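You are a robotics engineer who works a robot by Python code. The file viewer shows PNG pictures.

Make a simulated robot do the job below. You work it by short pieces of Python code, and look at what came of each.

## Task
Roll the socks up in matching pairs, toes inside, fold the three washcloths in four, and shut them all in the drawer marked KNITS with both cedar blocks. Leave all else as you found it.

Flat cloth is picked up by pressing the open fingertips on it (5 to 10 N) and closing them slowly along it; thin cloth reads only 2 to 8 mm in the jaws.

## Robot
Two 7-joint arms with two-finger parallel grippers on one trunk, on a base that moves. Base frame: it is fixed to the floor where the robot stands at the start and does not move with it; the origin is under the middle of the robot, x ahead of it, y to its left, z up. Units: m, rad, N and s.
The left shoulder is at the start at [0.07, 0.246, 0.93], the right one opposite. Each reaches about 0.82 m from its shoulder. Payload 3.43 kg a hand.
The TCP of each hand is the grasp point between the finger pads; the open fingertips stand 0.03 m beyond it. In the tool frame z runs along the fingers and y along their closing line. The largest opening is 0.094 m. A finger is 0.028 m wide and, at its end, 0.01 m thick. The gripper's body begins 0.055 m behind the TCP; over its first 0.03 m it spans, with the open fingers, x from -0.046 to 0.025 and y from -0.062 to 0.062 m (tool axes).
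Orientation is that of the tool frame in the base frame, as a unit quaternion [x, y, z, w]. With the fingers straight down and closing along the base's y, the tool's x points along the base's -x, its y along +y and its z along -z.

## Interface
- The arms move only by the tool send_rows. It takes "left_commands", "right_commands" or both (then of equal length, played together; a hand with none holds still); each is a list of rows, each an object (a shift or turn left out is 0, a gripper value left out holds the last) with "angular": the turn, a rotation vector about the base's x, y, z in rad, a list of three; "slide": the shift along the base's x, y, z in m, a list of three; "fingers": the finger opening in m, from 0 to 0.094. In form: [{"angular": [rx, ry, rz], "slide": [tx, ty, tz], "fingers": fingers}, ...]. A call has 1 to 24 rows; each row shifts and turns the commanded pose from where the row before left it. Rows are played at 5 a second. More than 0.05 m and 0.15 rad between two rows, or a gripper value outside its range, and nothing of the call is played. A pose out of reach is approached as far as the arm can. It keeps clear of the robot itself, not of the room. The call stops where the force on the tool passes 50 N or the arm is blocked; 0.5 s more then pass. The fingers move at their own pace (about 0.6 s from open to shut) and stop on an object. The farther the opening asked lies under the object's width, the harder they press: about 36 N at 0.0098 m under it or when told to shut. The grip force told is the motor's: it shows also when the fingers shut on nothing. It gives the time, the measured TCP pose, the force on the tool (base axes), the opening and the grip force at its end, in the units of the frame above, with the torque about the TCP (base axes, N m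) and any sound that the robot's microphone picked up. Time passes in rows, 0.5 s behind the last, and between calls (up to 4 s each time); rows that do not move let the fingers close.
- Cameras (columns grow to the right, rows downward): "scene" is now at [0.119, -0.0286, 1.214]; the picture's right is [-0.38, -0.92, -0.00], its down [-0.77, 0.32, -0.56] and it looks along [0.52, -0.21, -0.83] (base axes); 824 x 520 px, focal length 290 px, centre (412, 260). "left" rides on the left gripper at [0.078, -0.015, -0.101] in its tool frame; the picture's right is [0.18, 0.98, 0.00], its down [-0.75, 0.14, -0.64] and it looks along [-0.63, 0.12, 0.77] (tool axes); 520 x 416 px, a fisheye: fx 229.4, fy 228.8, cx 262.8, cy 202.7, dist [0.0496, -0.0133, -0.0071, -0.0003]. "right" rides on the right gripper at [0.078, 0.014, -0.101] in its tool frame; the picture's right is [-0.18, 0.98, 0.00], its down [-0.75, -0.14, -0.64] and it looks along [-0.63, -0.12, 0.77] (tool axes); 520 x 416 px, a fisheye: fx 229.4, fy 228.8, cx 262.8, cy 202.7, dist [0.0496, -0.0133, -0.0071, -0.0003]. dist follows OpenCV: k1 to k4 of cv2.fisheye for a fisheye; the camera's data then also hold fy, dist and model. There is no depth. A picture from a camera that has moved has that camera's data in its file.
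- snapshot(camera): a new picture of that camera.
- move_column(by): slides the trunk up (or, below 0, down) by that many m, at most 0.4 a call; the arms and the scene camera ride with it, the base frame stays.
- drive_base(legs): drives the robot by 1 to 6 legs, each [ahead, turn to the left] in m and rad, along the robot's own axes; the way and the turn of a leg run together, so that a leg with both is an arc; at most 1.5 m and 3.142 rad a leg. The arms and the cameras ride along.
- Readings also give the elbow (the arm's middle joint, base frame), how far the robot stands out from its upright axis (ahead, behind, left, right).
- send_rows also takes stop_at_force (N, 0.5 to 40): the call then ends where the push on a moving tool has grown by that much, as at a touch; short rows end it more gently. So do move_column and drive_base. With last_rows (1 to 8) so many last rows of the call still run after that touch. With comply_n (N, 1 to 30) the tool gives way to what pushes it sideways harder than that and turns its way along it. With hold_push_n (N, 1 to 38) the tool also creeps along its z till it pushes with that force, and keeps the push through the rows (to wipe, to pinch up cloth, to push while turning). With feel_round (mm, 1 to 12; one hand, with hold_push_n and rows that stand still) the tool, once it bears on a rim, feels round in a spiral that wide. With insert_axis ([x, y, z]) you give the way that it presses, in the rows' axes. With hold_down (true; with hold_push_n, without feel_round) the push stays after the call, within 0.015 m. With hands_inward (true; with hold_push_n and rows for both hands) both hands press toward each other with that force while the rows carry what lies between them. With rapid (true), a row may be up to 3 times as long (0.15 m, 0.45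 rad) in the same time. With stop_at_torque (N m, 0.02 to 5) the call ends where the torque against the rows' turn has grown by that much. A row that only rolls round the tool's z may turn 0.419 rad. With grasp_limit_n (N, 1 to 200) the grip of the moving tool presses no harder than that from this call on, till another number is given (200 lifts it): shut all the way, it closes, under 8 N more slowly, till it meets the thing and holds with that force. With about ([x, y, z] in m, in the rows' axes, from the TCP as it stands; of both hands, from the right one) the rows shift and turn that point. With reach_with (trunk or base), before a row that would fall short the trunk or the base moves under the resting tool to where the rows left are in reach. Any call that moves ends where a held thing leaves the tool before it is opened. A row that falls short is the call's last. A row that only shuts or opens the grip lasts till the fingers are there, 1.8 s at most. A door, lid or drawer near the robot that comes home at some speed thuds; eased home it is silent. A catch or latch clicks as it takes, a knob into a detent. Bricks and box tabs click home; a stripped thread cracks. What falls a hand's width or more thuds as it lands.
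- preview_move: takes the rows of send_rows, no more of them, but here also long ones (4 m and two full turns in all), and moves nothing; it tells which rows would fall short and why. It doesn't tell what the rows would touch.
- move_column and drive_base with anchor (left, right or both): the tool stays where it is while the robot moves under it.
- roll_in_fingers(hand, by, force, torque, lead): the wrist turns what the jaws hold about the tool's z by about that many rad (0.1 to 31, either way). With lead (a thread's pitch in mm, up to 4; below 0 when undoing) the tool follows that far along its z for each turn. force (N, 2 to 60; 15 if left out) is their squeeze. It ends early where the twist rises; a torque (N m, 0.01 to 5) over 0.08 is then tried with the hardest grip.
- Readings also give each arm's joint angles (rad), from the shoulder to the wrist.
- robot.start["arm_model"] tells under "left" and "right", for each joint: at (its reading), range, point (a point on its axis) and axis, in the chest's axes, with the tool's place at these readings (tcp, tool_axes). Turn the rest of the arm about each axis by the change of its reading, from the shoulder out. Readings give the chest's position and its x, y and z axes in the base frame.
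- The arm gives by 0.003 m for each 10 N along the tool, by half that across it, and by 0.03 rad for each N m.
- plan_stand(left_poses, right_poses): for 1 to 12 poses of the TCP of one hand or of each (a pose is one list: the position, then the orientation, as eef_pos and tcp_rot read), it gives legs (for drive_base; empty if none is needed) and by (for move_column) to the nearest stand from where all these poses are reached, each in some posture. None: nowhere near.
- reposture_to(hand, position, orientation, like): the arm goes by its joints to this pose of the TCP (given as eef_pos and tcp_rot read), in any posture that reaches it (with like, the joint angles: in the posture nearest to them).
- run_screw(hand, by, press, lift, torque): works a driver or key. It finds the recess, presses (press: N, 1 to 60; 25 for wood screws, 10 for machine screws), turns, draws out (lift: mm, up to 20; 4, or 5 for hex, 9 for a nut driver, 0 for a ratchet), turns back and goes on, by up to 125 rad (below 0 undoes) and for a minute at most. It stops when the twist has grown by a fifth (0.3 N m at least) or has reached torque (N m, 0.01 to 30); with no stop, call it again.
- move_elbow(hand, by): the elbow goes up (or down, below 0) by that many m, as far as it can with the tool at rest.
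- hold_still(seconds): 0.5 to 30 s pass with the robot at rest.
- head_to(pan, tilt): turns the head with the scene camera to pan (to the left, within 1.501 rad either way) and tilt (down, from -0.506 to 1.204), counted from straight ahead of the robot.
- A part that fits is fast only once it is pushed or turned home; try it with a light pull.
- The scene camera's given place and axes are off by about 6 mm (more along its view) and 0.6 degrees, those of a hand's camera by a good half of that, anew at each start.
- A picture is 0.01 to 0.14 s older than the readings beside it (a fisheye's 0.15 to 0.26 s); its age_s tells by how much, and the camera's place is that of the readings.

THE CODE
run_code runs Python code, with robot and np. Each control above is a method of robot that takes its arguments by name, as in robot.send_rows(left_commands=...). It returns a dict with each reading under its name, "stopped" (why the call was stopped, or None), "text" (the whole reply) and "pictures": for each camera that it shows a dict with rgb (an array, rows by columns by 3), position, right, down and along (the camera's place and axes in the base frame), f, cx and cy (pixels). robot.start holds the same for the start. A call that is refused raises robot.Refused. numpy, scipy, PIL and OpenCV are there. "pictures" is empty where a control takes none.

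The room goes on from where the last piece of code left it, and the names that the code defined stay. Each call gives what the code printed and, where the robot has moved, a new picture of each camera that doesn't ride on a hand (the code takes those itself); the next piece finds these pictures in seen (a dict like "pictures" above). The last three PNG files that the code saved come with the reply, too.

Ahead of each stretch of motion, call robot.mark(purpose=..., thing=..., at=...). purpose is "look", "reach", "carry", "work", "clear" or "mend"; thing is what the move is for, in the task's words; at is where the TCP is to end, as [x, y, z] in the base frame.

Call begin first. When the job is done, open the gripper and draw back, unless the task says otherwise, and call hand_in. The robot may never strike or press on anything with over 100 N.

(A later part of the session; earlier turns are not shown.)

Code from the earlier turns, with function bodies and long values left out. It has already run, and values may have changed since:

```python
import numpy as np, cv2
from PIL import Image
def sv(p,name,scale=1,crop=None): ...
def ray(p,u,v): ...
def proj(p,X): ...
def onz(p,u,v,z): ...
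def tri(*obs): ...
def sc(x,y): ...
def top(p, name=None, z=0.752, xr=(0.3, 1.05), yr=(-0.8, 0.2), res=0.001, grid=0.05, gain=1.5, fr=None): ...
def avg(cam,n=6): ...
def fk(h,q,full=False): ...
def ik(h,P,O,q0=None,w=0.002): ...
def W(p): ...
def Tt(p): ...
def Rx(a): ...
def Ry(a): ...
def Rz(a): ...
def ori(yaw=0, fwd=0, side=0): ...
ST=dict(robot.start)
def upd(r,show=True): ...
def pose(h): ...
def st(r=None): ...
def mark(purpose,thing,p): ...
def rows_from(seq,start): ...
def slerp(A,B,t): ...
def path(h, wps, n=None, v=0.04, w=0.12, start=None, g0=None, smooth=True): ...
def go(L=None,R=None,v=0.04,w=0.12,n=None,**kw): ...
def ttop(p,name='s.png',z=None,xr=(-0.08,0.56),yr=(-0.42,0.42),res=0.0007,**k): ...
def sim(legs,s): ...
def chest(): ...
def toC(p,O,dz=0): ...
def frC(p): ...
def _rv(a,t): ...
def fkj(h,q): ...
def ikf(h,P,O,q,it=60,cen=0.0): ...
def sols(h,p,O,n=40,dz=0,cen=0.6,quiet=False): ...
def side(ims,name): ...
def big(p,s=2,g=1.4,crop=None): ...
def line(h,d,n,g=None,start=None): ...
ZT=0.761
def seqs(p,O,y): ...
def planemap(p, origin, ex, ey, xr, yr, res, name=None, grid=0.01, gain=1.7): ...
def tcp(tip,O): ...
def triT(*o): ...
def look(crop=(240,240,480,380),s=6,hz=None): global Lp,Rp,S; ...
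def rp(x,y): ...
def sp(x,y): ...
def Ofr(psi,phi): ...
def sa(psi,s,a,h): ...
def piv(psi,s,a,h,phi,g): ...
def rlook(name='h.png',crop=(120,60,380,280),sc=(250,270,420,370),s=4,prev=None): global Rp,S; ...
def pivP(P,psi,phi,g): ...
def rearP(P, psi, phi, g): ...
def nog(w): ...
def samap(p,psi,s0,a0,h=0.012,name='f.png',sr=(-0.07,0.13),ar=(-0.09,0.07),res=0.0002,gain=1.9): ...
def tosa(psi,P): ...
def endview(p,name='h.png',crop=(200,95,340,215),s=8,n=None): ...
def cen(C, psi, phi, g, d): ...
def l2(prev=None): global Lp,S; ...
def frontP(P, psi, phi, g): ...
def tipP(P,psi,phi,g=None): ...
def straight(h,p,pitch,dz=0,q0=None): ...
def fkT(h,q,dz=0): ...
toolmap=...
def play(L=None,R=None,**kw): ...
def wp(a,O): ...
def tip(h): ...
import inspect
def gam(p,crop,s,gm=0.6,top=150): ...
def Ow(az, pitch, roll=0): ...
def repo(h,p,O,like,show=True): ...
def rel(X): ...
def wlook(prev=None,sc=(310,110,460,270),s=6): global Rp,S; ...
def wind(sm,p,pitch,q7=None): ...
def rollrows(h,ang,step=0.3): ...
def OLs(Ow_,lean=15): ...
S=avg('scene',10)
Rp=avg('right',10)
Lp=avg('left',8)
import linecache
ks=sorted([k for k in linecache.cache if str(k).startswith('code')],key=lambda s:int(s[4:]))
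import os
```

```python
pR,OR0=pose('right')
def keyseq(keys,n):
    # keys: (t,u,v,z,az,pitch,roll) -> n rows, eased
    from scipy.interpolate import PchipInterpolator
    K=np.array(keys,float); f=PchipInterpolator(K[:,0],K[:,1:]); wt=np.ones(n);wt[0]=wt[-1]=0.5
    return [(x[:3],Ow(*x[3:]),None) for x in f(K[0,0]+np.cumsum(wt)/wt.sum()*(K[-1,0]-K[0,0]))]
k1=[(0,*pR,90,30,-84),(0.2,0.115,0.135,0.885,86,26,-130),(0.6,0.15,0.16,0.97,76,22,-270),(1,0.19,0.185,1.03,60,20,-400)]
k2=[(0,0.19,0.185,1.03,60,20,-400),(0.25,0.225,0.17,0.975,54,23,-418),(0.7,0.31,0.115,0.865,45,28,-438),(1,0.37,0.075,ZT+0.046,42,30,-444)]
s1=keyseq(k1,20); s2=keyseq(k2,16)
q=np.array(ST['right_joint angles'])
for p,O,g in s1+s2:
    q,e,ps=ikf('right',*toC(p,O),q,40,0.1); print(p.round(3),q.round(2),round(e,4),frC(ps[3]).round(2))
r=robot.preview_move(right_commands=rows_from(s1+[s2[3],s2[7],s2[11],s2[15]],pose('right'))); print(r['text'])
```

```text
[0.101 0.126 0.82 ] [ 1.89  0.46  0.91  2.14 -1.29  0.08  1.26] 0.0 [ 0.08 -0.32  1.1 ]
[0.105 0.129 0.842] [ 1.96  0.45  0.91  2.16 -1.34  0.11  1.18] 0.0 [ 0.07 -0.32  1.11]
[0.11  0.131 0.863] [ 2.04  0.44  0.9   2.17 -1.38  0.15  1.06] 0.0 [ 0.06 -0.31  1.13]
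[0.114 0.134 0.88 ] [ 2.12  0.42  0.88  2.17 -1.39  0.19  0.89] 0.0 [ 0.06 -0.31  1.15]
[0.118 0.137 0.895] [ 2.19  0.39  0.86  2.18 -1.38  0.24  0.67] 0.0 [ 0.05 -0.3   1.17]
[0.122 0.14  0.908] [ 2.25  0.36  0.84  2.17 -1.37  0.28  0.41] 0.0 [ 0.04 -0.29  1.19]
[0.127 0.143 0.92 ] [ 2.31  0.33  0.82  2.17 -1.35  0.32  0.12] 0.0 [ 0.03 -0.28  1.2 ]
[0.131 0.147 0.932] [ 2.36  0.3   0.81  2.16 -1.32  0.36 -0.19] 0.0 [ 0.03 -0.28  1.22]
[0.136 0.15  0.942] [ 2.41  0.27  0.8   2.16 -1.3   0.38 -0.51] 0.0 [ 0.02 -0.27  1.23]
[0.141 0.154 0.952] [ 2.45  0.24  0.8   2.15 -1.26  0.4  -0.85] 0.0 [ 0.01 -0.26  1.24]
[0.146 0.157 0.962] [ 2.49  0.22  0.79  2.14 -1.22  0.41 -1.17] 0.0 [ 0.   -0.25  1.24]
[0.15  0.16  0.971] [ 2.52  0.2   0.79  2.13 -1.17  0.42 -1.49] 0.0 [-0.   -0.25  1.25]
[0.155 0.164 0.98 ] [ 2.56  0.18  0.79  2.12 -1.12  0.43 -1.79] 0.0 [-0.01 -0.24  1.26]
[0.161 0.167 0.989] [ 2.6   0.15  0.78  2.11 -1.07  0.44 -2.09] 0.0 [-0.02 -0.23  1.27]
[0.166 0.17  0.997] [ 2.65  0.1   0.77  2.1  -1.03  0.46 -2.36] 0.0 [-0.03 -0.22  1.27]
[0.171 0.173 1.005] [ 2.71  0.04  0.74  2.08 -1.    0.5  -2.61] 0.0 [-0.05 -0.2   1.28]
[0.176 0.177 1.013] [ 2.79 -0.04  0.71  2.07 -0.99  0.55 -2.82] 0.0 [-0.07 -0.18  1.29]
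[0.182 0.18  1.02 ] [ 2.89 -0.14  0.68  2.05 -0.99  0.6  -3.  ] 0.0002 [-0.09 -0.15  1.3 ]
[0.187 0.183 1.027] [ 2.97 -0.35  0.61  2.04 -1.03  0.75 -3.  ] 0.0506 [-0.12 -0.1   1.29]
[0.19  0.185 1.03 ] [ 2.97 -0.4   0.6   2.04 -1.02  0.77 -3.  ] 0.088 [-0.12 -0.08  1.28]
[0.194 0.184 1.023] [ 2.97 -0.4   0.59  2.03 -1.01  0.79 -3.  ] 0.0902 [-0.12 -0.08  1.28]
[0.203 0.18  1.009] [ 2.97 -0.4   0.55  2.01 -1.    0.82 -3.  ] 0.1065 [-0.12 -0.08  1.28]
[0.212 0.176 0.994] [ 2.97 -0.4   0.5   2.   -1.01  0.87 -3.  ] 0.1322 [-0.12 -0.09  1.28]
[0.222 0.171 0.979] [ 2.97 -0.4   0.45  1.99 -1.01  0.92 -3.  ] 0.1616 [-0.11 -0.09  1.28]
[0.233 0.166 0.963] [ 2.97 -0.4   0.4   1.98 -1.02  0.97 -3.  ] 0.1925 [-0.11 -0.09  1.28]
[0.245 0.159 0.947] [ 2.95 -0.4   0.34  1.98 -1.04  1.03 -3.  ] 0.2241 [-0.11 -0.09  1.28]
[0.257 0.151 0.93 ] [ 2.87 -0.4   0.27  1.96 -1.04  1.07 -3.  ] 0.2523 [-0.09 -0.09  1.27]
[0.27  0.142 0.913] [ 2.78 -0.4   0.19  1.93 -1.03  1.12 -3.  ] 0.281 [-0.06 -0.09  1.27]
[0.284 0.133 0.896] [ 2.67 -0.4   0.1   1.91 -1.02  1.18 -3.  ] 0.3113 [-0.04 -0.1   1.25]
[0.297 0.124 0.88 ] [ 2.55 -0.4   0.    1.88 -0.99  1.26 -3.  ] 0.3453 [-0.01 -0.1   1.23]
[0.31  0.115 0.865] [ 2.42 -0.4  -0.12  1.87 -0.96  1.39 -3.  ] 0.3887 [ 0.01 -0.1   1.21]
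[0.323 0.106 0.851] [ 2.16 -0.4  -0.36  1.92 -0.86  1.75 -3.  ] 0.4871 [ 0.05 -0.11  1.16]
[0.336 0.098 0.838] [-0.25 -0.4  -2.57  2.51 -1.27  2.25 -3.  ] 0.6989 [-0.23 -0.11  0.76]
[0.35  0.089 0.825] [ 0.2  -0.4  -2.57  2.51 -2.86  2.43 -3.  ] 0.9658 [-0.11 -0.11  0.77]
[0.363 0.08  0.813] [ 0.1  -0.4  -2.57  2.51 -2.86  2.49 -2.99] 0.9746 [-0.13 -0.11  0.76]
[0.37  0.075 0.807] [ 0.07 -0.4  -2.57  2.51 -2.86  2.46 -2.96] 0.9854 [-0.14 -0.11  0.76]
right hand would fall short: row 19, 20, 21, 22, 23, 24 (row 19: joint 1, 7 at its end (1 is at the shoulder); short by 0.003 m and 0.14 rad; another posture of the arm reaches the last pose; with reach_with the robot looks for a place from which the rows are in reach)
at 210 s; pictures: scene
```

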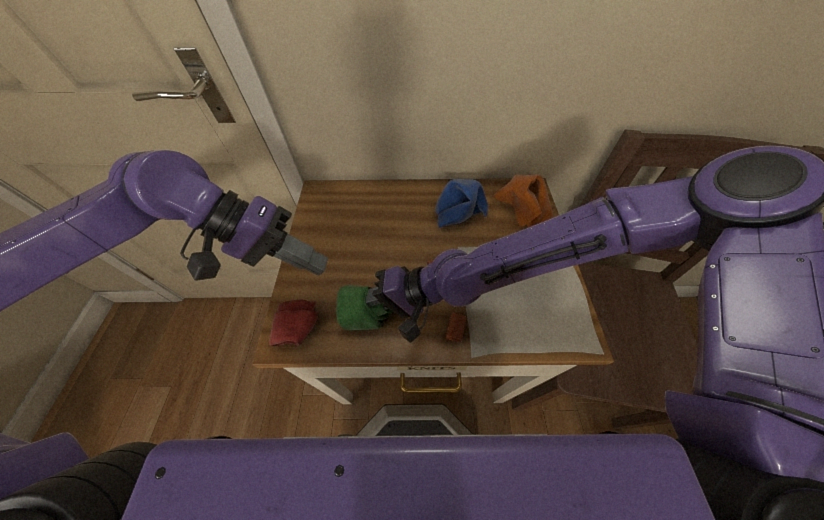

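```python
k2=[(0,0.17,0.215,1.025,62,22,-400),(0.25,0.21,0.19,0.97,55,24,-418),(0.7,0.30,0.115,0.865,42,28,-438),(1,0.36,0.07,ZT+0.046,38,30,-444)]
s2=keyseq(k2,16)
for q0 in ([1.9,0.2,1.3,1.9,-2.3,-0.6,-2.5],[2.3,0.0,1.0,1.9,-2.6,-0.6,-2.2]):
    q=np.array(q0)
    for i,(p,O,g) in enumerate(s2):
        q,e,ps=ikf('right',*toC(p,O),q,40,0.1)
        if i%3==0: print(p.round(3),q.round(2),round(e,4),frC(ps[3]).round(2))
    print()
for f in (0,8):
    O=ori(38,f); print(ikf('left',*toC(tcp([0.335,0.085,ZT],O),O),[1.7,0.5,1.2,1.5,1.2,1.5,-2.2],80,0.5)[:2])
```

```text
[0.175 0.212 1.018] [ 2.04  0.3   1.37  1.99 -2.2  -0.61 -2.39] 0.0 [ 0.07 -0.27  1.15]
[0.207 0.192 0.974] [ 2.07  0.29  1.21  1.98 -2.38 -0.61 -2.42] 0.0 [ 0.07 -0.27  1.16]
[0.245 0.162 0.927] [ 2.04  0.29  1.09  1.94 -2.51 -0.63 -2.45] 0.0 [ 0.07 -0.27  1.15]
[0.286 0.126 0.879] [ 1.98  0.29  0.99  1.87 -2.62 -0.63 -2.5 ] 0.0 [ 0.08 -0.27  1.13]
[0.327 0.094 0.838] [ 1.9   0.3   0.93  1.76 -2.71 -0.57 -2.57] 0.0 [ 0.09 -0.28  1.1 ]
[0.36  0.07  0.807] [ 1.82  0.31  0.91  1.63 -2.78 -0.5  -2.64] 0.0 [ 0.09 -0.28  1.08]

[0.175 0.212 1.018] [ 2.26  0.24  1.2   1.99 -2.37 -0.46 -2.11] 0.0 [ 0.04 -0.25  1.2 ]
[0.207 0.192 0.974] [ 2.13  0.26  1.16  1.98 -2.43 -0.57 -2.33] 0.0 [ 0.06 -0.26  1.17]
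[0.245 0.162 0.927] [ 2.05  0.28  1.08  1.94 -2.52 -0.63 -2.43] 0.0 [ 0.07 -0.27  1.15]
[0.286 0.126 0.879] [ 1.98  0.29  0.99  1.87 -2.62 -0.63 -2.5 ] 0.0 [ 0.08 -0.27  1.13]
[0.327 0.094 0.838] [ 1.9   0.3   0.93  1.76 -2.71 -0.57 -2.57] 0.0 [ 0.09 -0.28  1.1 ]
[0.36  0.07  0.807] [ 1.82  0.31  0.91  1.63 -2.78 -0.5  -2.64] 0.0 [ 0.09 -0.28  1.08]

(array([ 1.69444618,  0.21925003,  1.21545191,  1.13849947,  1.35519015,
        1.58419102, -2.07858149]), np.float64(2.2011518055416954e-10))
(array([ 1.72534704,  0.2159306 ,  1.18740135,  1.2395314 ,  1.23428886,
        1.5550506 , -1.93747921]), np.float64(1.8112242972539476e-10))
at 210 s; pictures: none, as the robot has not moved
```

```python
pR,OR0=pose('right')
k1=[(0,*pR,90,30,-84),(0.4,0.115,0.145,0.885,85,29,-125),(1,0.15,0.19,0.985,72,27,-255)]
s1=keyseq(k1,13)
pLw=tcp([0.30,0.33,1.0],ori(38))
aL=path('left',[(pLw,ori(38),0.045)],n=13,v=0.035,w=0.12); print(len(aL))
r=play(L=aL,R=s1,preview=True)
if 'every row' in r['text']:
    mark('mend','green socks',[0.17,0.215,1.025])
    play(L=aL,R=s1,rapid=True)
    p2=np.array([0.17,0.215,1.03]);O2=Ow(62,22,-400)
    q2=ikf('right',*toC(p2,O2),[2.04,0.3,1.37,1.99,-2.2,-0.61,-2.39],40,0.1)[0]
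    try: repo('right',p2,O2,q2)
    except robot.Refused as e: print(e)
    S=avg('scene',3);Rp=avg('right',2);Lp=avg('left',2); side([gam(Lp,None,1.8,0.7,200),gam(Rp,None,1.8,0.7,200)],'h.png')
```

```text
13
every row is in reach
["left joints allow a turn about the tool's z of: [0.175, -6.109]", "right joints allow a turn about the tool's z of: [6.283, -2.269]"]
  L [0.301  0.3306 1.0303] z [-0.01  0.   -1.  ] y [-0.62  0.79  0.01] gap 0.0458 gF 0.0 F [-0.9, 0.2, 0.7] q [ 2.26  0.77  1.09  1.34  1.3   2.12 -2.71]
  R [0.1508 0.1893 0.9847] z [ 0.27  0.85 -0.46] y [-0.39 -0.34 -0.86] gap 0.0078 gF 36.0 F [0.1, 0.8, -1.8] q [ 2.75 -0.06  0.75  2.05 -1.21  0.46 -0.83]
it found no way there; nothing moved
at 214 s; pictures: scene, h.png
```

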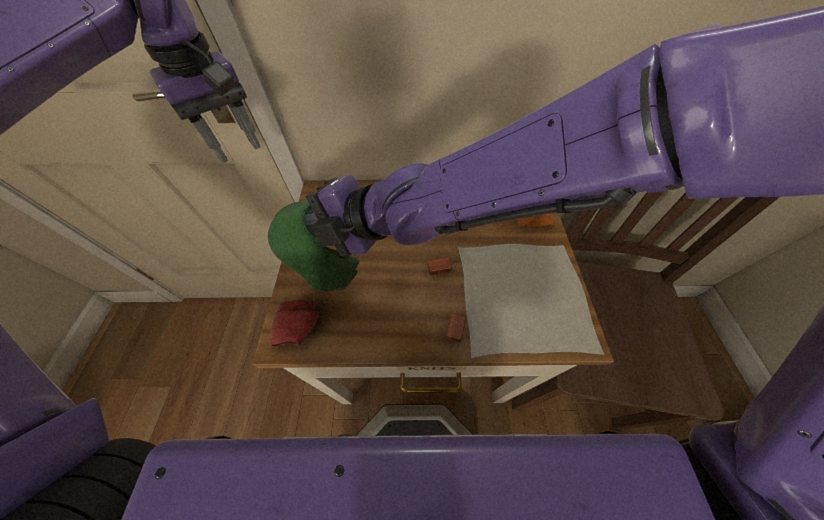

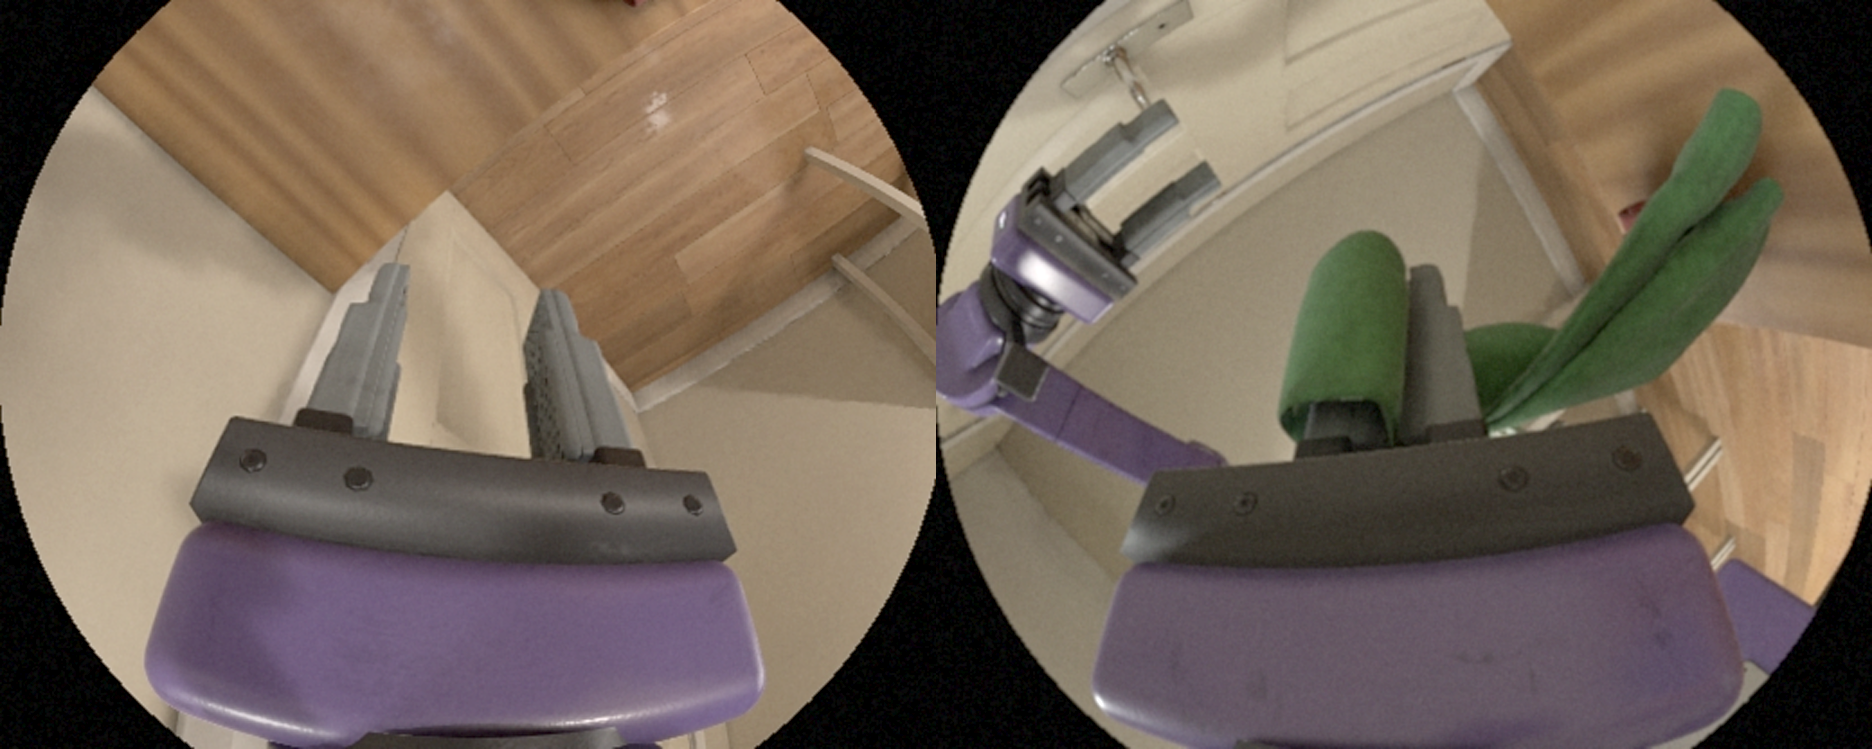

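```python
for rl,zz in ((-370,1.025),(-345,1.015),(-320,1.005),(-295,1.0),(-270,0.99)):
    p2=np.array([0.165,0.21,zz]);O2=Ow(62,24,rl)
    q2=ikf('right',*toC(p2,O2),[2.04,0.3,1.37,1.99,-2.2,-0.61,-2.39+np.radians(rl+400)],40,0.0)[0]
    try: repo('right',p2,O2,q2); print('ok',rl); break
    except robot.Refused as e: print(rl,e)
k2=[(-(rl+400)/200,*p2,62,24,rl),(0,0.17,0.215,1.03,62,22,-400),(0.25,0.21,0.19,0.975,55,24,-418),(0.7,0.30,0.115,0.865,42,28,-438),(1,0.36,0.07,ZT+0.046,38,30,-444)]
sA=keyseq(k2[:2],int((rl+400)/16)+2); s2=keyseq(k2[1:],16)
print(robot.preview_move(right_commands=rows_from(sA+s2[1::2],pose('right')))['text'])
```

```text
-370 it found no way there; nothing moved
-345 it found no way there; nothing moved
-320 it found no way there; nothing moved
-295 it found no way there; nothing moved
-270 it found no way there; nothing moved
right hand would fall short: row 9, 10, 11, 12, 13, 14, 15, 16, 17, 18 (row 9: joint 1, 7 at its end (1 is at the shoulder); short by 0.002 m and 0.122 rad; another posture of the arm reaches the last pose; with reach_with the robot looks for a place from which the rows are in reach)
at 214 s; pictures: scene
```

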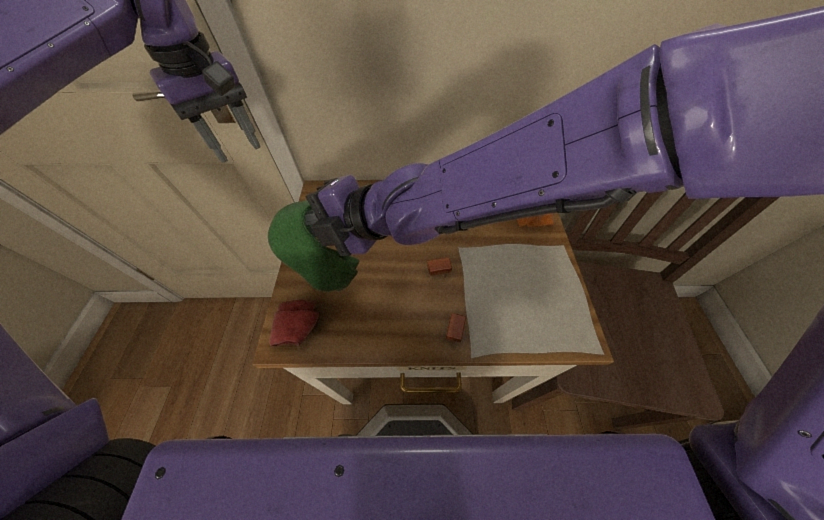

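```python
pR,OR0=pose('right')
k1=[(0,*pR,72,27,-255),(1,0.17,0.19,1.075,72,27,-285)]
play(R=keyseq(k1,5),rapid=True)
for rl,zz in ((-400,1.04),(-370,1.06),(-345,1.07),(-320,1.075),(-295,1.075)):
    p2=np.array([0.17,0.205,zz]);O2=Ow(62,24,rl)
    q2=ikf('right',*toC(p2,O2),[2.04,0.3,1.37,1.99,-2.2,-0.61,-2.39+np.radians(rl+400)],40,0.0)[0]
    try: repo('right',p2,O2,q2); print('ok',rl); break
    except robot.Refused as e: print(rl,e)
```

```text
["right joints allow a turn about the tool's z of: [3.665, -3.316]"]
  L [0.3011 0.3304 1.0302] z [-0.01  0.   -1.  ] y [-0.62  0.79  0.01] gap 0.0458 gF 0.0 F [-1.2, 0.0, 1.1] q [ 2.26  0.77  1.09  1.35  1.3   2.12 -2.71]
  R [0.1701 0.1897 1.0748] z [ 0.28  0.85 -0.45] y [ 0.11 -0.5  -0.86] gap 0.0078 gF 36.1 F [-0.1, 1.5, -1.1] q [ 2.83  0.05  0.79  1.92 -1.91  0.36 -0.56]
  L [0.3009 0.3306 1.0305] z [-0.  0. -1.] y [-0.62  0.79  0.01] gap 0.0458 gF 0.1 F [-0.9, 0.1, 1.1] q [ 2.26  0.77  1.09  1.35  1.3   2.12 -2.71]
  R [0.1704 0.2048 1.0401] z [ 0.43  0.81 -0.41] y [ 0.8  -0.13  0.59] gap 0.0078 gF 36.0 F [-0.5, 1.0, -1.2] q [ 2.2   0.31  1.31  1.99 -2.06 -0.51 -2.4 ]
ok -400
at 218 s; pictures: scene
```

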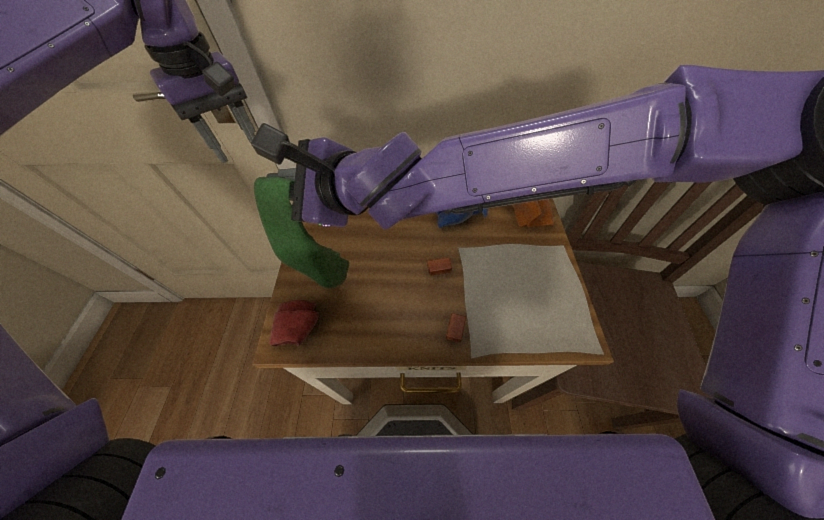

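```python
pR,OR0=pose('right')
k2=[(-0.18,*pR,62,24,-400),(0,0.14,0.222,1.022,62,23,-404),(0.25,0.195,0.19,0.965,55,25,-418),(0.7,0.305,0.11,0.86,42,28,-438),(1,0.372,0.063,ZT+0.046,37,30,-444)]
s2=keyseq(k2,19)
r=play(R=s2,preview=True)
if 'every row' in r['text']:
    mark('mend','green socks',s2[-1][0])
    play(R=s2)
    S=avg('scene',4);Rp=avg('right',3);Lp=avg('left',3); side([gam(Lp,None,1.8,0.7,200),gam(Rp,None,1.8,0.7,200)],'h.png'); ttop(S,'t.png')
```

```text
every row is in reach
["right joints allow a turn about the tool's z of: [6.283, -0.524]"]
  L [0.3009 0.3305 1.0304] z [-0.  0. -1.] y [-0.62  0.79  0.01] gap 0.0458 gF 0.1 F [-1.1, 0.4, 1.1] q [ 2.26  0.77  1.09  1.35  1.3   2.12 -2.71]
  R [0.3713 0.0626 0.8068] z [ 0.69  0.53 -0.5 ] y [0.46 0.22 0.86] gap 0.0078 gF 36.5 F [0.1, 1.6, 0.0] q [ 1.82  0.31  0.9   1.6  -2.79 -0.47 -2.64]
at 224 s; pictures: scene, h.png, t.png
```

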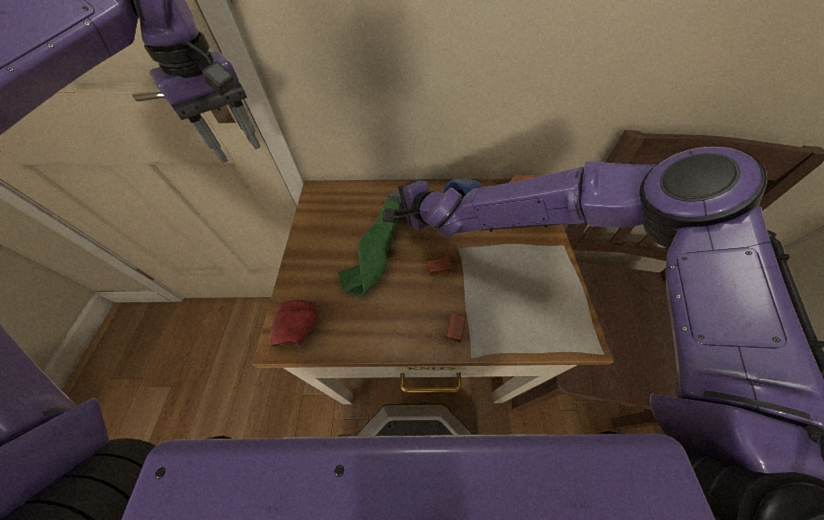

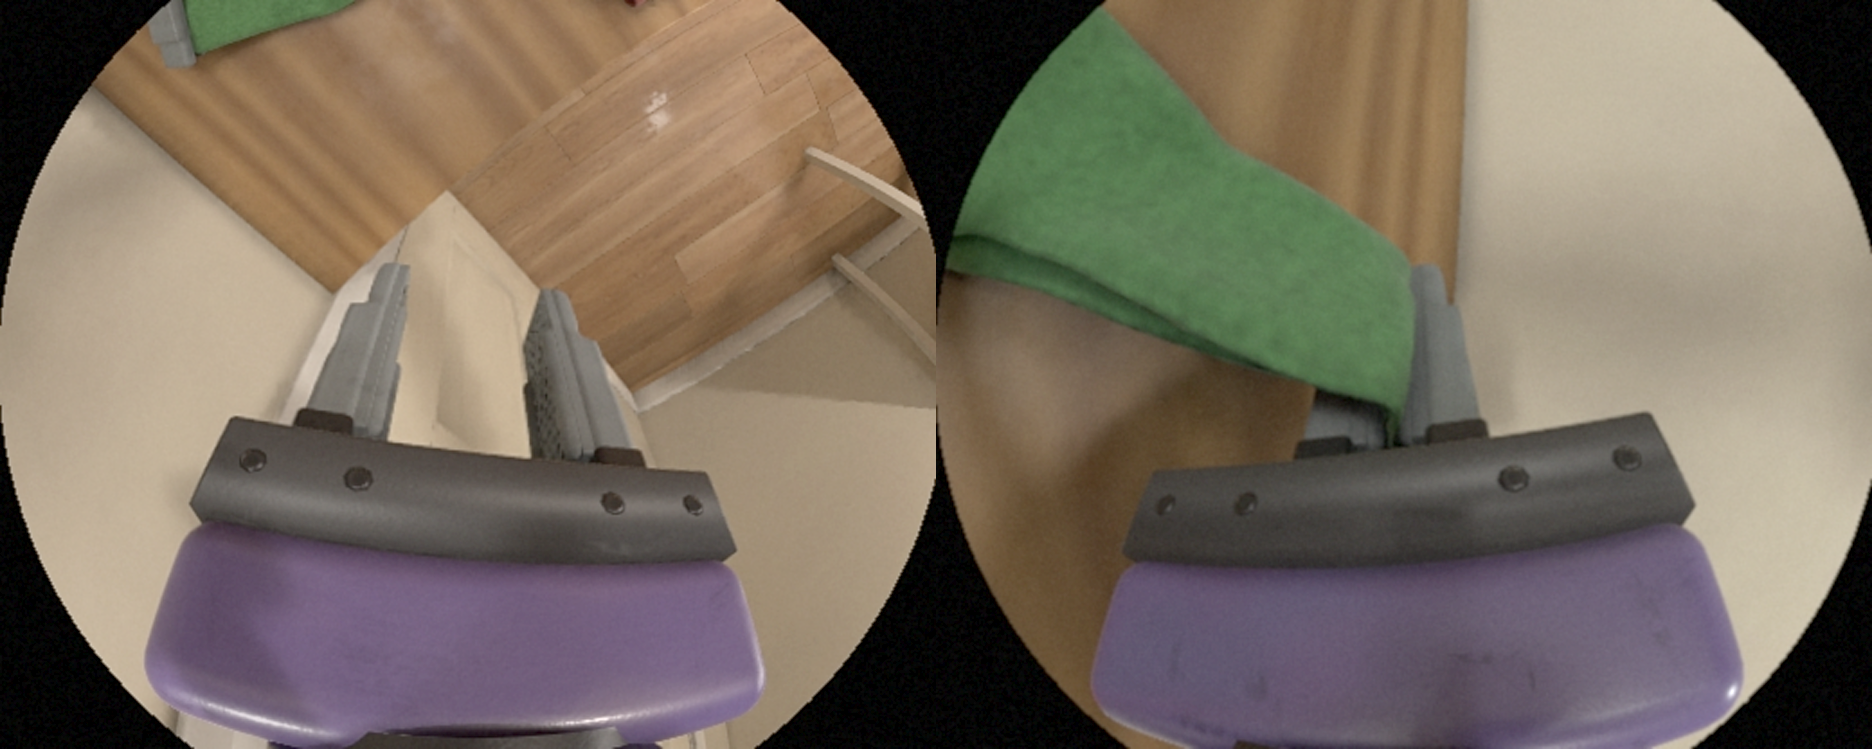

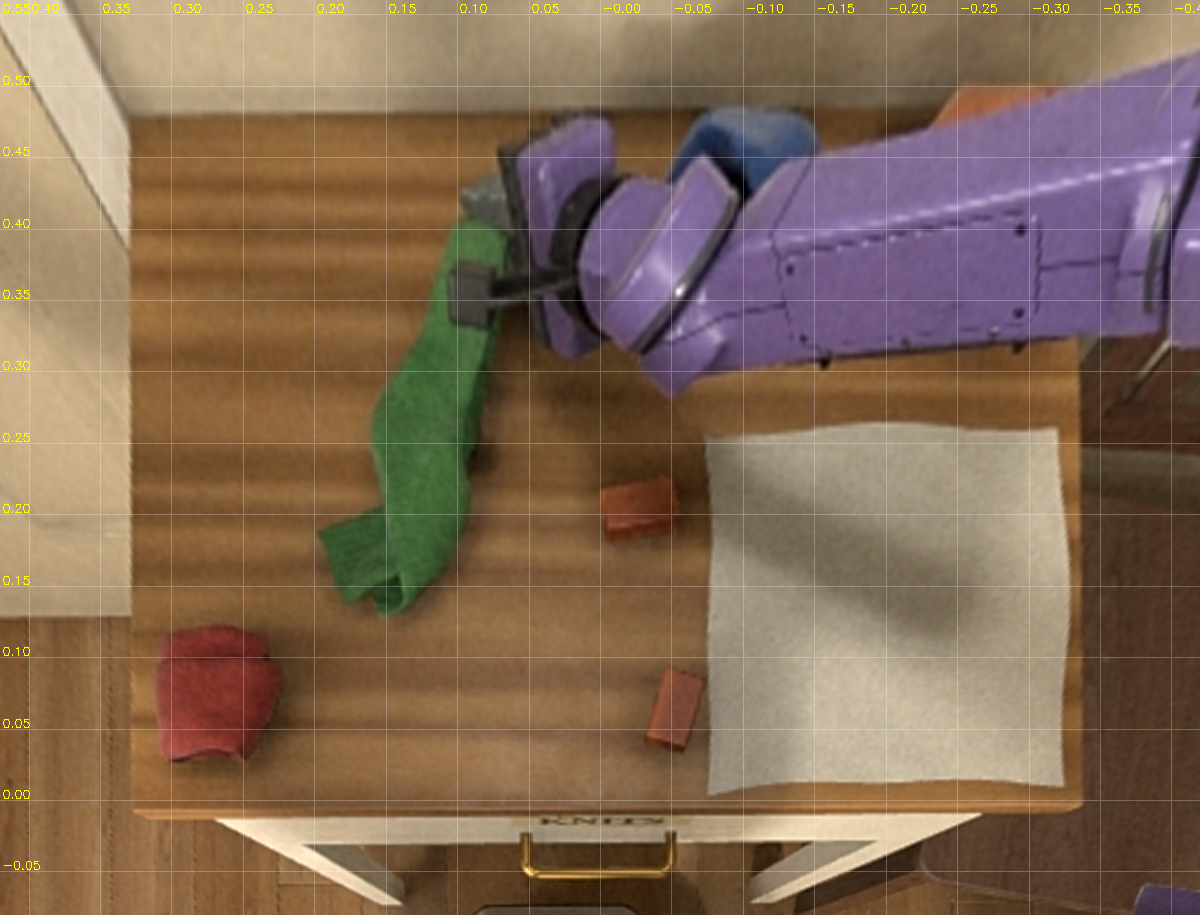

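```python
pR,OR0=pose('right')
d=np.array([-0.62,-0.78,0])
seq=[(pR,OR0,0.016),(pR+d*0.008,Ow(39,30,-444),0.024)]+[(pR+d*x+[0,0,z],Ow(a,30,-444),0.026) for x,z,a in ((0.022,0.001,42),(0.038,0.003,45),(0.054,0.007,48),(0.07,0.016,51),(0.088,0.04,54),(0.105,0.075,57),(0.12,0.11,60),(0.127,0.127,61))]
mark('clear','green socks',seq[-1][0])
play(R=seq)
S=avg('scene',4);Rp=avg('right',3); Image.fromarray(gam(Rp,None,2,0.7,200)).save('h.png'); ttop(S,'t.png')
```

```text
['right hand out of reach, approached as far as the arm can: row 9 (row 9: joint 5, 7 at its end (1 is at the shoulder); short by 0.037 m and 0.07 rad)', "right joints allow a turn about the tool's z of: [6.283, 0.0]"]
  L [0.3011 0.3306 1.0302] z [-0.01  0.   -1.  ] y [-0.62  0.79  0.01] gap 0.0458 gF 0.0 F [-1.0, 0.1, 1.1] q [ 2.26  0.77  1.09  1.35  1.3   2.12 -2.71]
  R [ 0.3063 -0.0172  0.8833] z [ 0.48  0.72 -0.51] y [0.37 0.36 0.86] gap 0.0264 gF 0.0 F [-0.5, 1.3, -0.7] q [ 2.15  0.68  0.74  1.92 -2.86  0.02 -3.01]
Traceback (most recent call last):
  File "code99", line 5, in <module>
    play(R=seq)
    ~~~~^^^^^^^
  File "code60", line 7, in play
    raise RuntimeError('move fell short')
RuntimeError: move fell short
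at 226 s; pictures: scene
```

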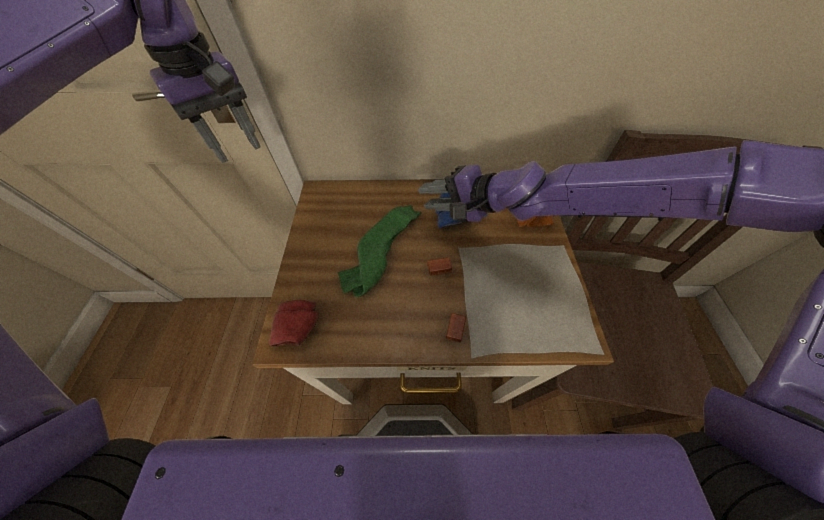

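```python
OW90=ori(90); pRw=tcp([0.22,-0.30,0.90],OW90)
sl=sols('right',pRw,OW90,n=30)
for tp in ([0.025,-0.305,ZT],[0.245,-0.305,ZT]):
    print(tp); sols('right',tcp(tp,OW90),OW90,n=20)
for tp in ([0.025,-0.095,ZT],[0.245,-0.095,ZT]):
    print('L',tp); sols('left',tcp(tp,OW90),OW90,n=20)
S=avg('scene',6);Rp=avg('right',3); Image.fromarray(gam(Rp,None,2,0.7,200)).save('h.png'); ttop(S,'t.png',xr=(0.1,0.48),yr=(-0.1,0.28),res=0.0004,grid=0.02);
```

```text
[ 2.27  1.16  1.01  1.84 -0.67 -1.94 -0.34] elbow [-0.07 -0.47  1.11]
    [2.13 1.19 1.18 1.84 1.13 2.01 1.52] elbow [-0.07 -0.47  1.09]
    [2.54 1.05 0.67 1.84 1.44 1.75 1.59] elbow [-0.08 -0.45  1.15]
    [-0.83  1.99 -2.18  1.84 -0.66 -1.91 -0.35] elbow [-0.07 -0.47  1.11]
    [ 2.79  0.05 -0.22  1.84  0.34 -1.11 -1.51] elbow [-0.06 -0.23  1.29]
    [ 2.83  0.52  0.08  1.84 -0.25 -1.25 -0.99] elbow [-0.08 -0.35  1.26]
    [ 2.63 -0.37 -0.53  1.84 -2.86  1.27  0.54] elbow [-0.03 -0.12  1.26]
[0.025, -0.305, 0.761]
[0.245, -0.305, 0.761]
    [ 1.56  1.17  1.45  1.76 -1.07 -1.74 -0.44] elbow [-0.05 -0.47  1.02]
    [1.92 1.11 1.02 1.76 1.22 1.56 1.7 ] elbow [-0.04 -0.46  1.07]
    [ 2.22  0.97  0.61  1.76 -0.9  -1.33 -0.65] elbow [-0.03 -0.44  1.12]
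    [2.35 0.81 0.38 1.76 1.74 1.15 1.74] elbow [-0.02 -0.41  1.16]
    [ 2.44  0.16 -0.14  1.76  0.15 -0.77 -1.55] elbow [ 0.02 -0.26  1.23]
    [ 2.31 -0.25 -0.45  1.76 -2.65  0.92  0.61] elbow [ 0.04 -0.15  1.2 ]
L [0.025, -0.095, 0.761]
    [ 1.43 -0.06  1.52  1.81 -1.11 -1.9  -2.22] elbow [0.1  0.23 0.99]
    [ 1.61 -0.08  1.42  1.81  1.05  1.69 -0.19] elbow [0.1  0.23 1.03]
L [0.245, -0.095, 0.761]
    [ 1.57 -0.17  1.41  1.02  1.12  1.72 -0.91] elbow [0.09 0.2  1.02]
    [ 1.35 -0.17  1.72  1.02 -1.2  -1.98 -2.89] elbow [0.09 0.2  0.97]
    [ 1.92 -0.33  0.87  1.02 -0.41 -1.34  3.  ] elbow [0.07 0.16 1.1 ]
at 226 s; pictures: h.png, t.png
```

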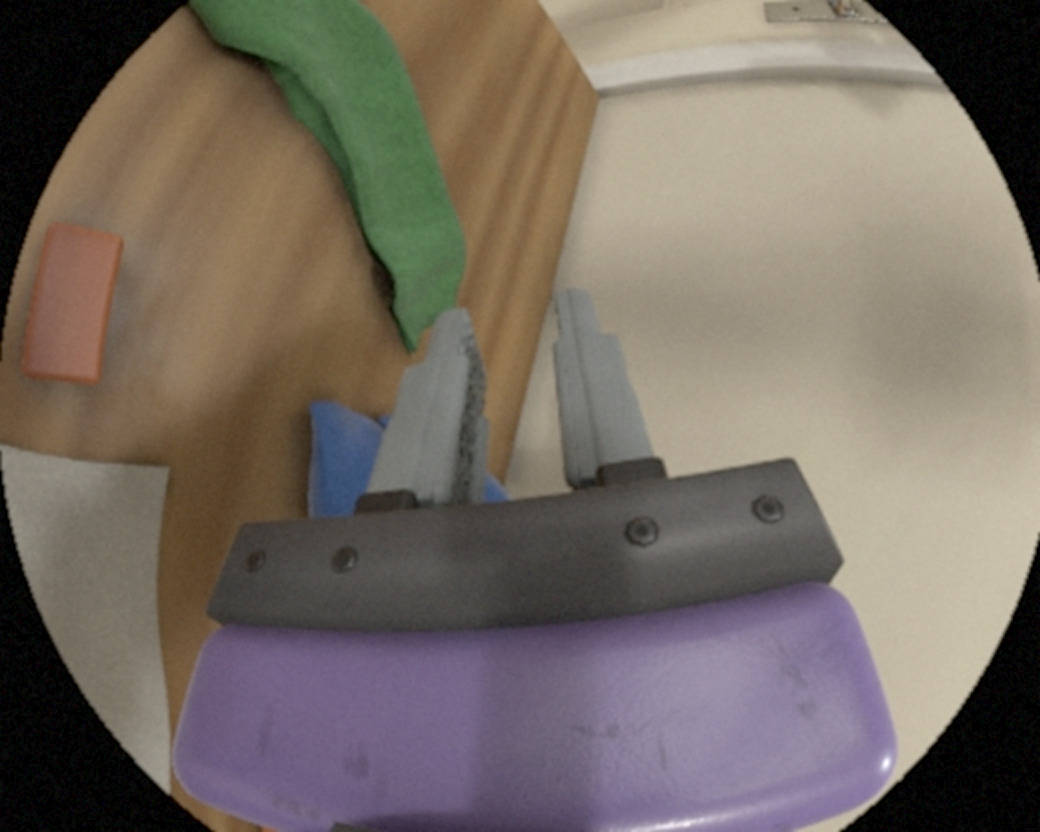

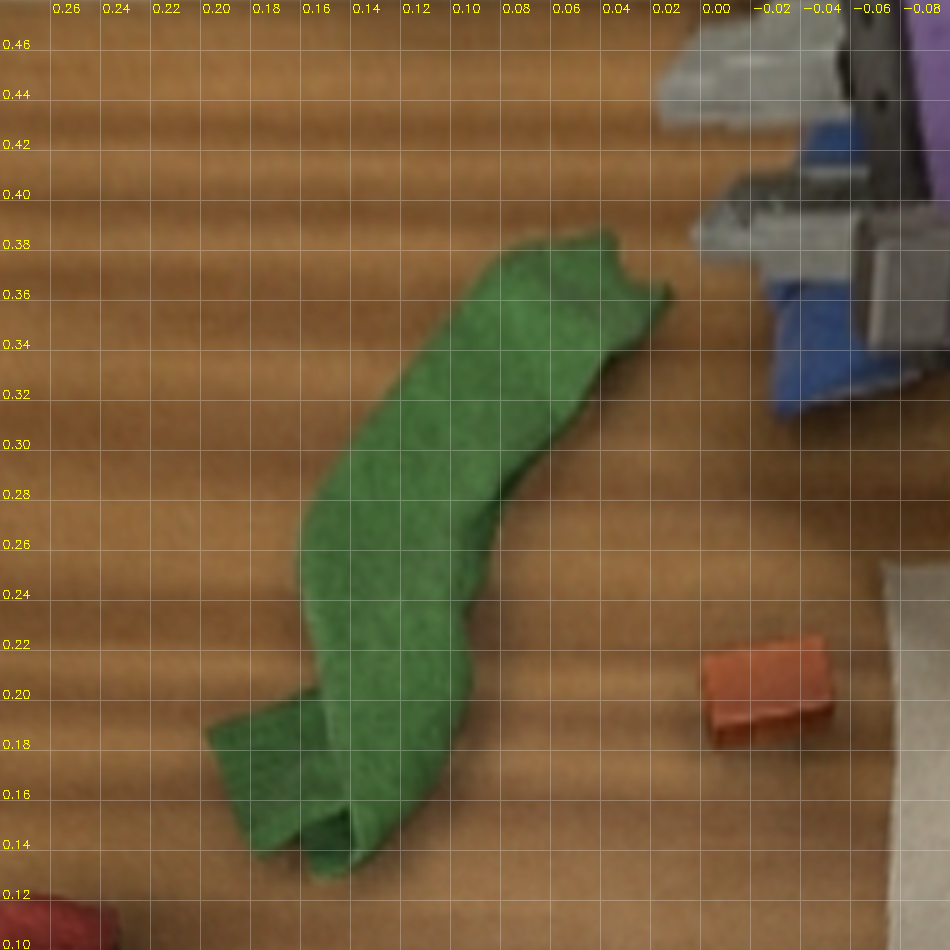

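```python
def simj(h,q1,n=9):
    q0=np.array(ST[h+'_joint angles'])
    for t in np.linspace(0,1,n):
        p,O,ps=fkT(h,q0+(np.array(q1)-q0)*t); cam=p+O@[0.078,0.014,-0.101]
        cs=np.array([p+O@[x,y,-0.055] for x in (-0.046,0.025) for y in (-0.062,0.062)])
        print('tip',(p+0.03*O[:,2]).round(2),'cam',cam.round(2),'body zmin',cs[:,2].min().round(3),'umax',cs[:,0].max().round(2),'wrist',ps[5].round(2),'elb',ps[3].round(2))
pRw=tcp([0.22,-0.30,0.92],OW90)
qRw=ikf('right',*toC(pRw,OW90),[2.27,1.16,1.01,1.84,-0.67,-1.94,-0.34],60,0.3)[0]
simj('right',qRw)
```

```text
tip [0.32 0.   0.87] cam [ 0.2  -0.04  0.95] body zmin 0.854 umax 0.34 wrist [ 0.22 -0.15  0.98] elb [ 0.02 -0.38  1.14]
tip [ 0.37 -0.04  0.9 ] cam [ 0.26 -0.05  1.  ] body zmin 0.87 umax 0.37 wrist [ 0.22 -0.17  1.  ] elb [ 0.01 -0.39  1.14]
tip [ 0.4  -0.1   0.91] cam [ 0.31 -0.1   1.04] body zmin 0.891 umax 0.37 wrist [ 0.23 -0.18  1.02] elb [ 0.   -0.4   1.14]
tip [ 0.41 -0.16  0.92] cam [ 0.34 -0.16  1.06] body zmin 0.915 umax 0.37 wrist [ 0.23 -0.2   1.04] elb [-0.01 -0.42  1.13]
tip [ 0.39 -0.21  0.91] cam [ 0.35 -0.23  1.06] body zmin 0.934 umax 0.35 wrist [ 0.23 -0.21  1.06] elb [-0.02 -0.43  1.13]
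tip [ 0.36 -0.25  0.9 ] cam [ 0.33 -0.29  1.05] body zmin 0.935 umax 0.35 wrist [ 0.23 -0.23  1.08] elb [-0.03 -0.44  1.12]
tip [ 0.31 -0.28  0.9 ] cam [ 0.29 -0.34  1.04] body zmin 0.949 umax 0.34 wrist [ 0.23 -0.25  1.1 ] elb [-0.04 -0.45  1.12]
tip [ 0.27 -0.29  0.91] cam [ 0.25 -0.36  1.04] body zmin 0.974 umax 0.32 wrist [ 0.23 -0.28  1.12] elb [-0.06 -0.46  1.11]
tip [ 0.22 -0.3   0.92] cam [ 0.21 -0.38  1.05] body zmin 1.005 umax 0.28 wrist [ 0.22 -0.3   1.14] elb [-0.07 -0.47  1.11]
at 226 s; pictures: none, as the robot has not moved
```

```python
mark('clear','green socks',pRw)
repo('right',pRw,OW90,qRw,show=False)
OL=ori(41); tl=np.array([0.349,0.058,ZT+0.04])
mark('reach','toes of the green socks',tcp(tl,OL))
go(L=[(tcp(tl+[-0.005,0.03,0.05],OL),OL,0.05),(tcp(tl,OL),OL,0.05)])
Lp=avg('left',6); side([toolmap(Lp,'left',z=0.768,xr=(-0.08,0.08),yr=(-0.06,0.07)),gam(Lp,(150,60,380,260),3.3,0.6,170)],'h.png')
```

```text
["left joints allow a turn about the tool's z of: [0.873, -5.236]"]
  L [0.3484 0.0577 0.8308] z [ 0. -0. -1.] y [-0.66  0.76 -0.  ] gap 0.049 gF 0.0 F [0.6, 0.1, 0.8] q [ 1.71  0.11  1.28  0.98  1.32  1.71 -2.12]
  R [ 0.2203 -0.2998  0.9496] z [-0. -0. -1.] y [-1. -0.  0.] gap 0.0264 gF 0.1 F [0.0, 0.6, -0.3] q [ 2.28  1.15  1.04  1.82 -0.61 -2.   -0.3 ]
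at 232 s; pictures: scene, h.png
```

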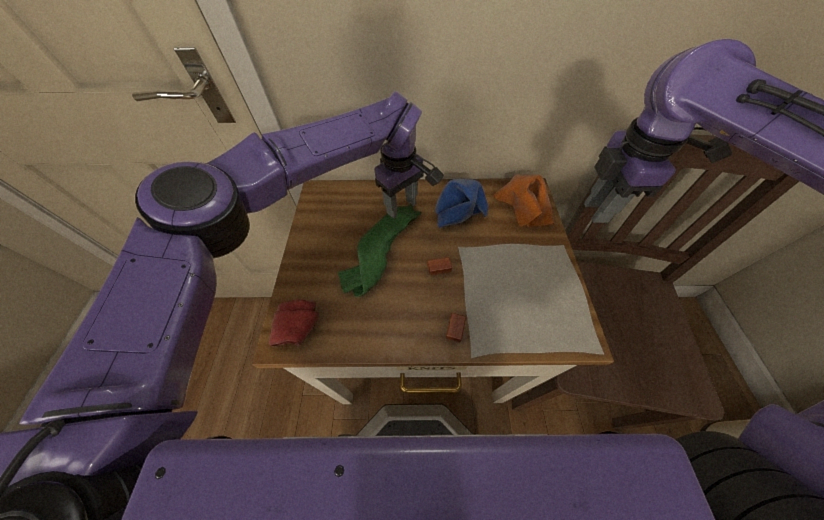

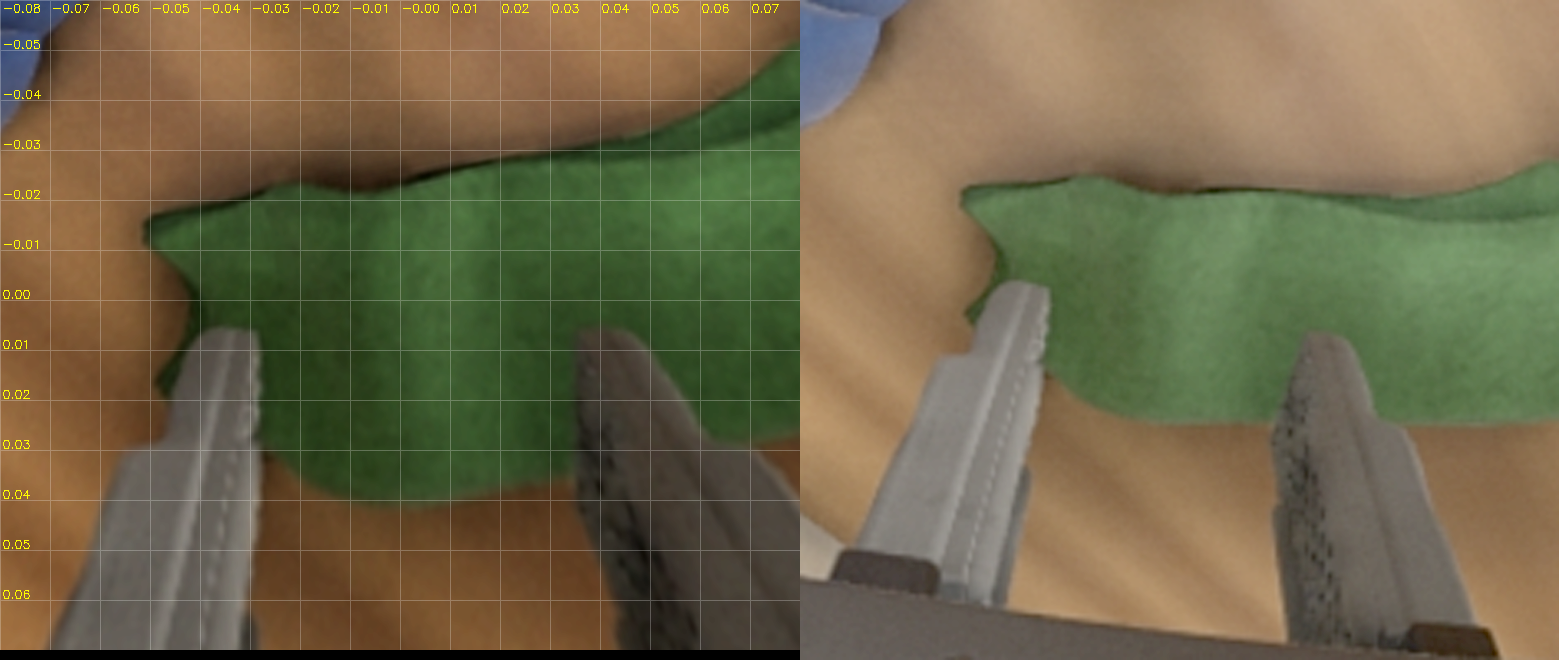

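```python
p,O=pose('left'); yl=O[:,1]; exl=np.cross(yl,[0,0,1])
c=tip('left'); c[2]=ZT; c=c-yl*0.008+exl*0.004
OL=ori(43); yl=OL[:,1]
mark('reach','toes of the green socks',c+[0,0,0.035])
go(L=[(c+[0,0,0.05],OL,0.046),(c+[0,0,0.0345],OL,0.046)],v=0.012,show=False)
play(L=line('left',[0,0,0],3),hold_push_n=7)
Lp=avg('left',3);e0=endview(Lp,None,(170,90,350,240),4)
mark('work','toes of the green socks',c+[0,0,0.033]+yl*0.019)
play(L=[(p,O,g) for (p,O,_),g in zip(line('left',yl*0.019,8),[0.041,0.036,0.031,0.026,0.021,0.016,0.011,0.0])]+[(pose('left')[0]+yl*0.019,OL,0.0)],hold_push_n=7)
Lp=avg('left',3);e1=endview(Lp,None,(170,90,350,240),4)
side([e0,e1],'h.png')
```

```text
["left joints allow a turn about the tool's z of: [0.873, -5.236]"]
  L [0.3572 0.0545 0.7944] z [ 0.  0. -1.] y [-0.68  0.73  0.  ] gap 0.0458 gF 0.1 F [-0.1, 1.1, 5.3] q [ 1.64  0.06  1.27  0.88  1.31  1.66 -2.1 ]
  R [ 0.2198 -0.2999  0.9498] z [-0. -0. -1.] y [-1. -0.  0.] gap 0.0264 gF 0.0 F [0.1, 0.6, 0.1] q [ 2.28  1.15  1.04  1.82 -0.61 -2.   -0.3 ]
["left joints allow a turn about the tool's z of: [0.873, -5.236]"]
  L [0.3439 0.0671 0.7943] z [ 0.01 -0.   -1.  ] y [-0.68  0.73 -0.01] gap 0.0067 gF 22.1 F [1.3, -0.6, 7.8] q [ 1.66  0.16  1.27  1.04  1.3   1.63 -2.03]
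  R [ 0.2196 -0.3001  0.9498] z [-0. -0. -1.] y [-1. -0.  0.] gap 0.0264 gF 0.0 F [0.1, 0.8, -0.6] q [ 2.28  1.15  1.04  1.82 -0.61 -2.   -0.3 ]
at 237 s; pictures: scene, h.png
```

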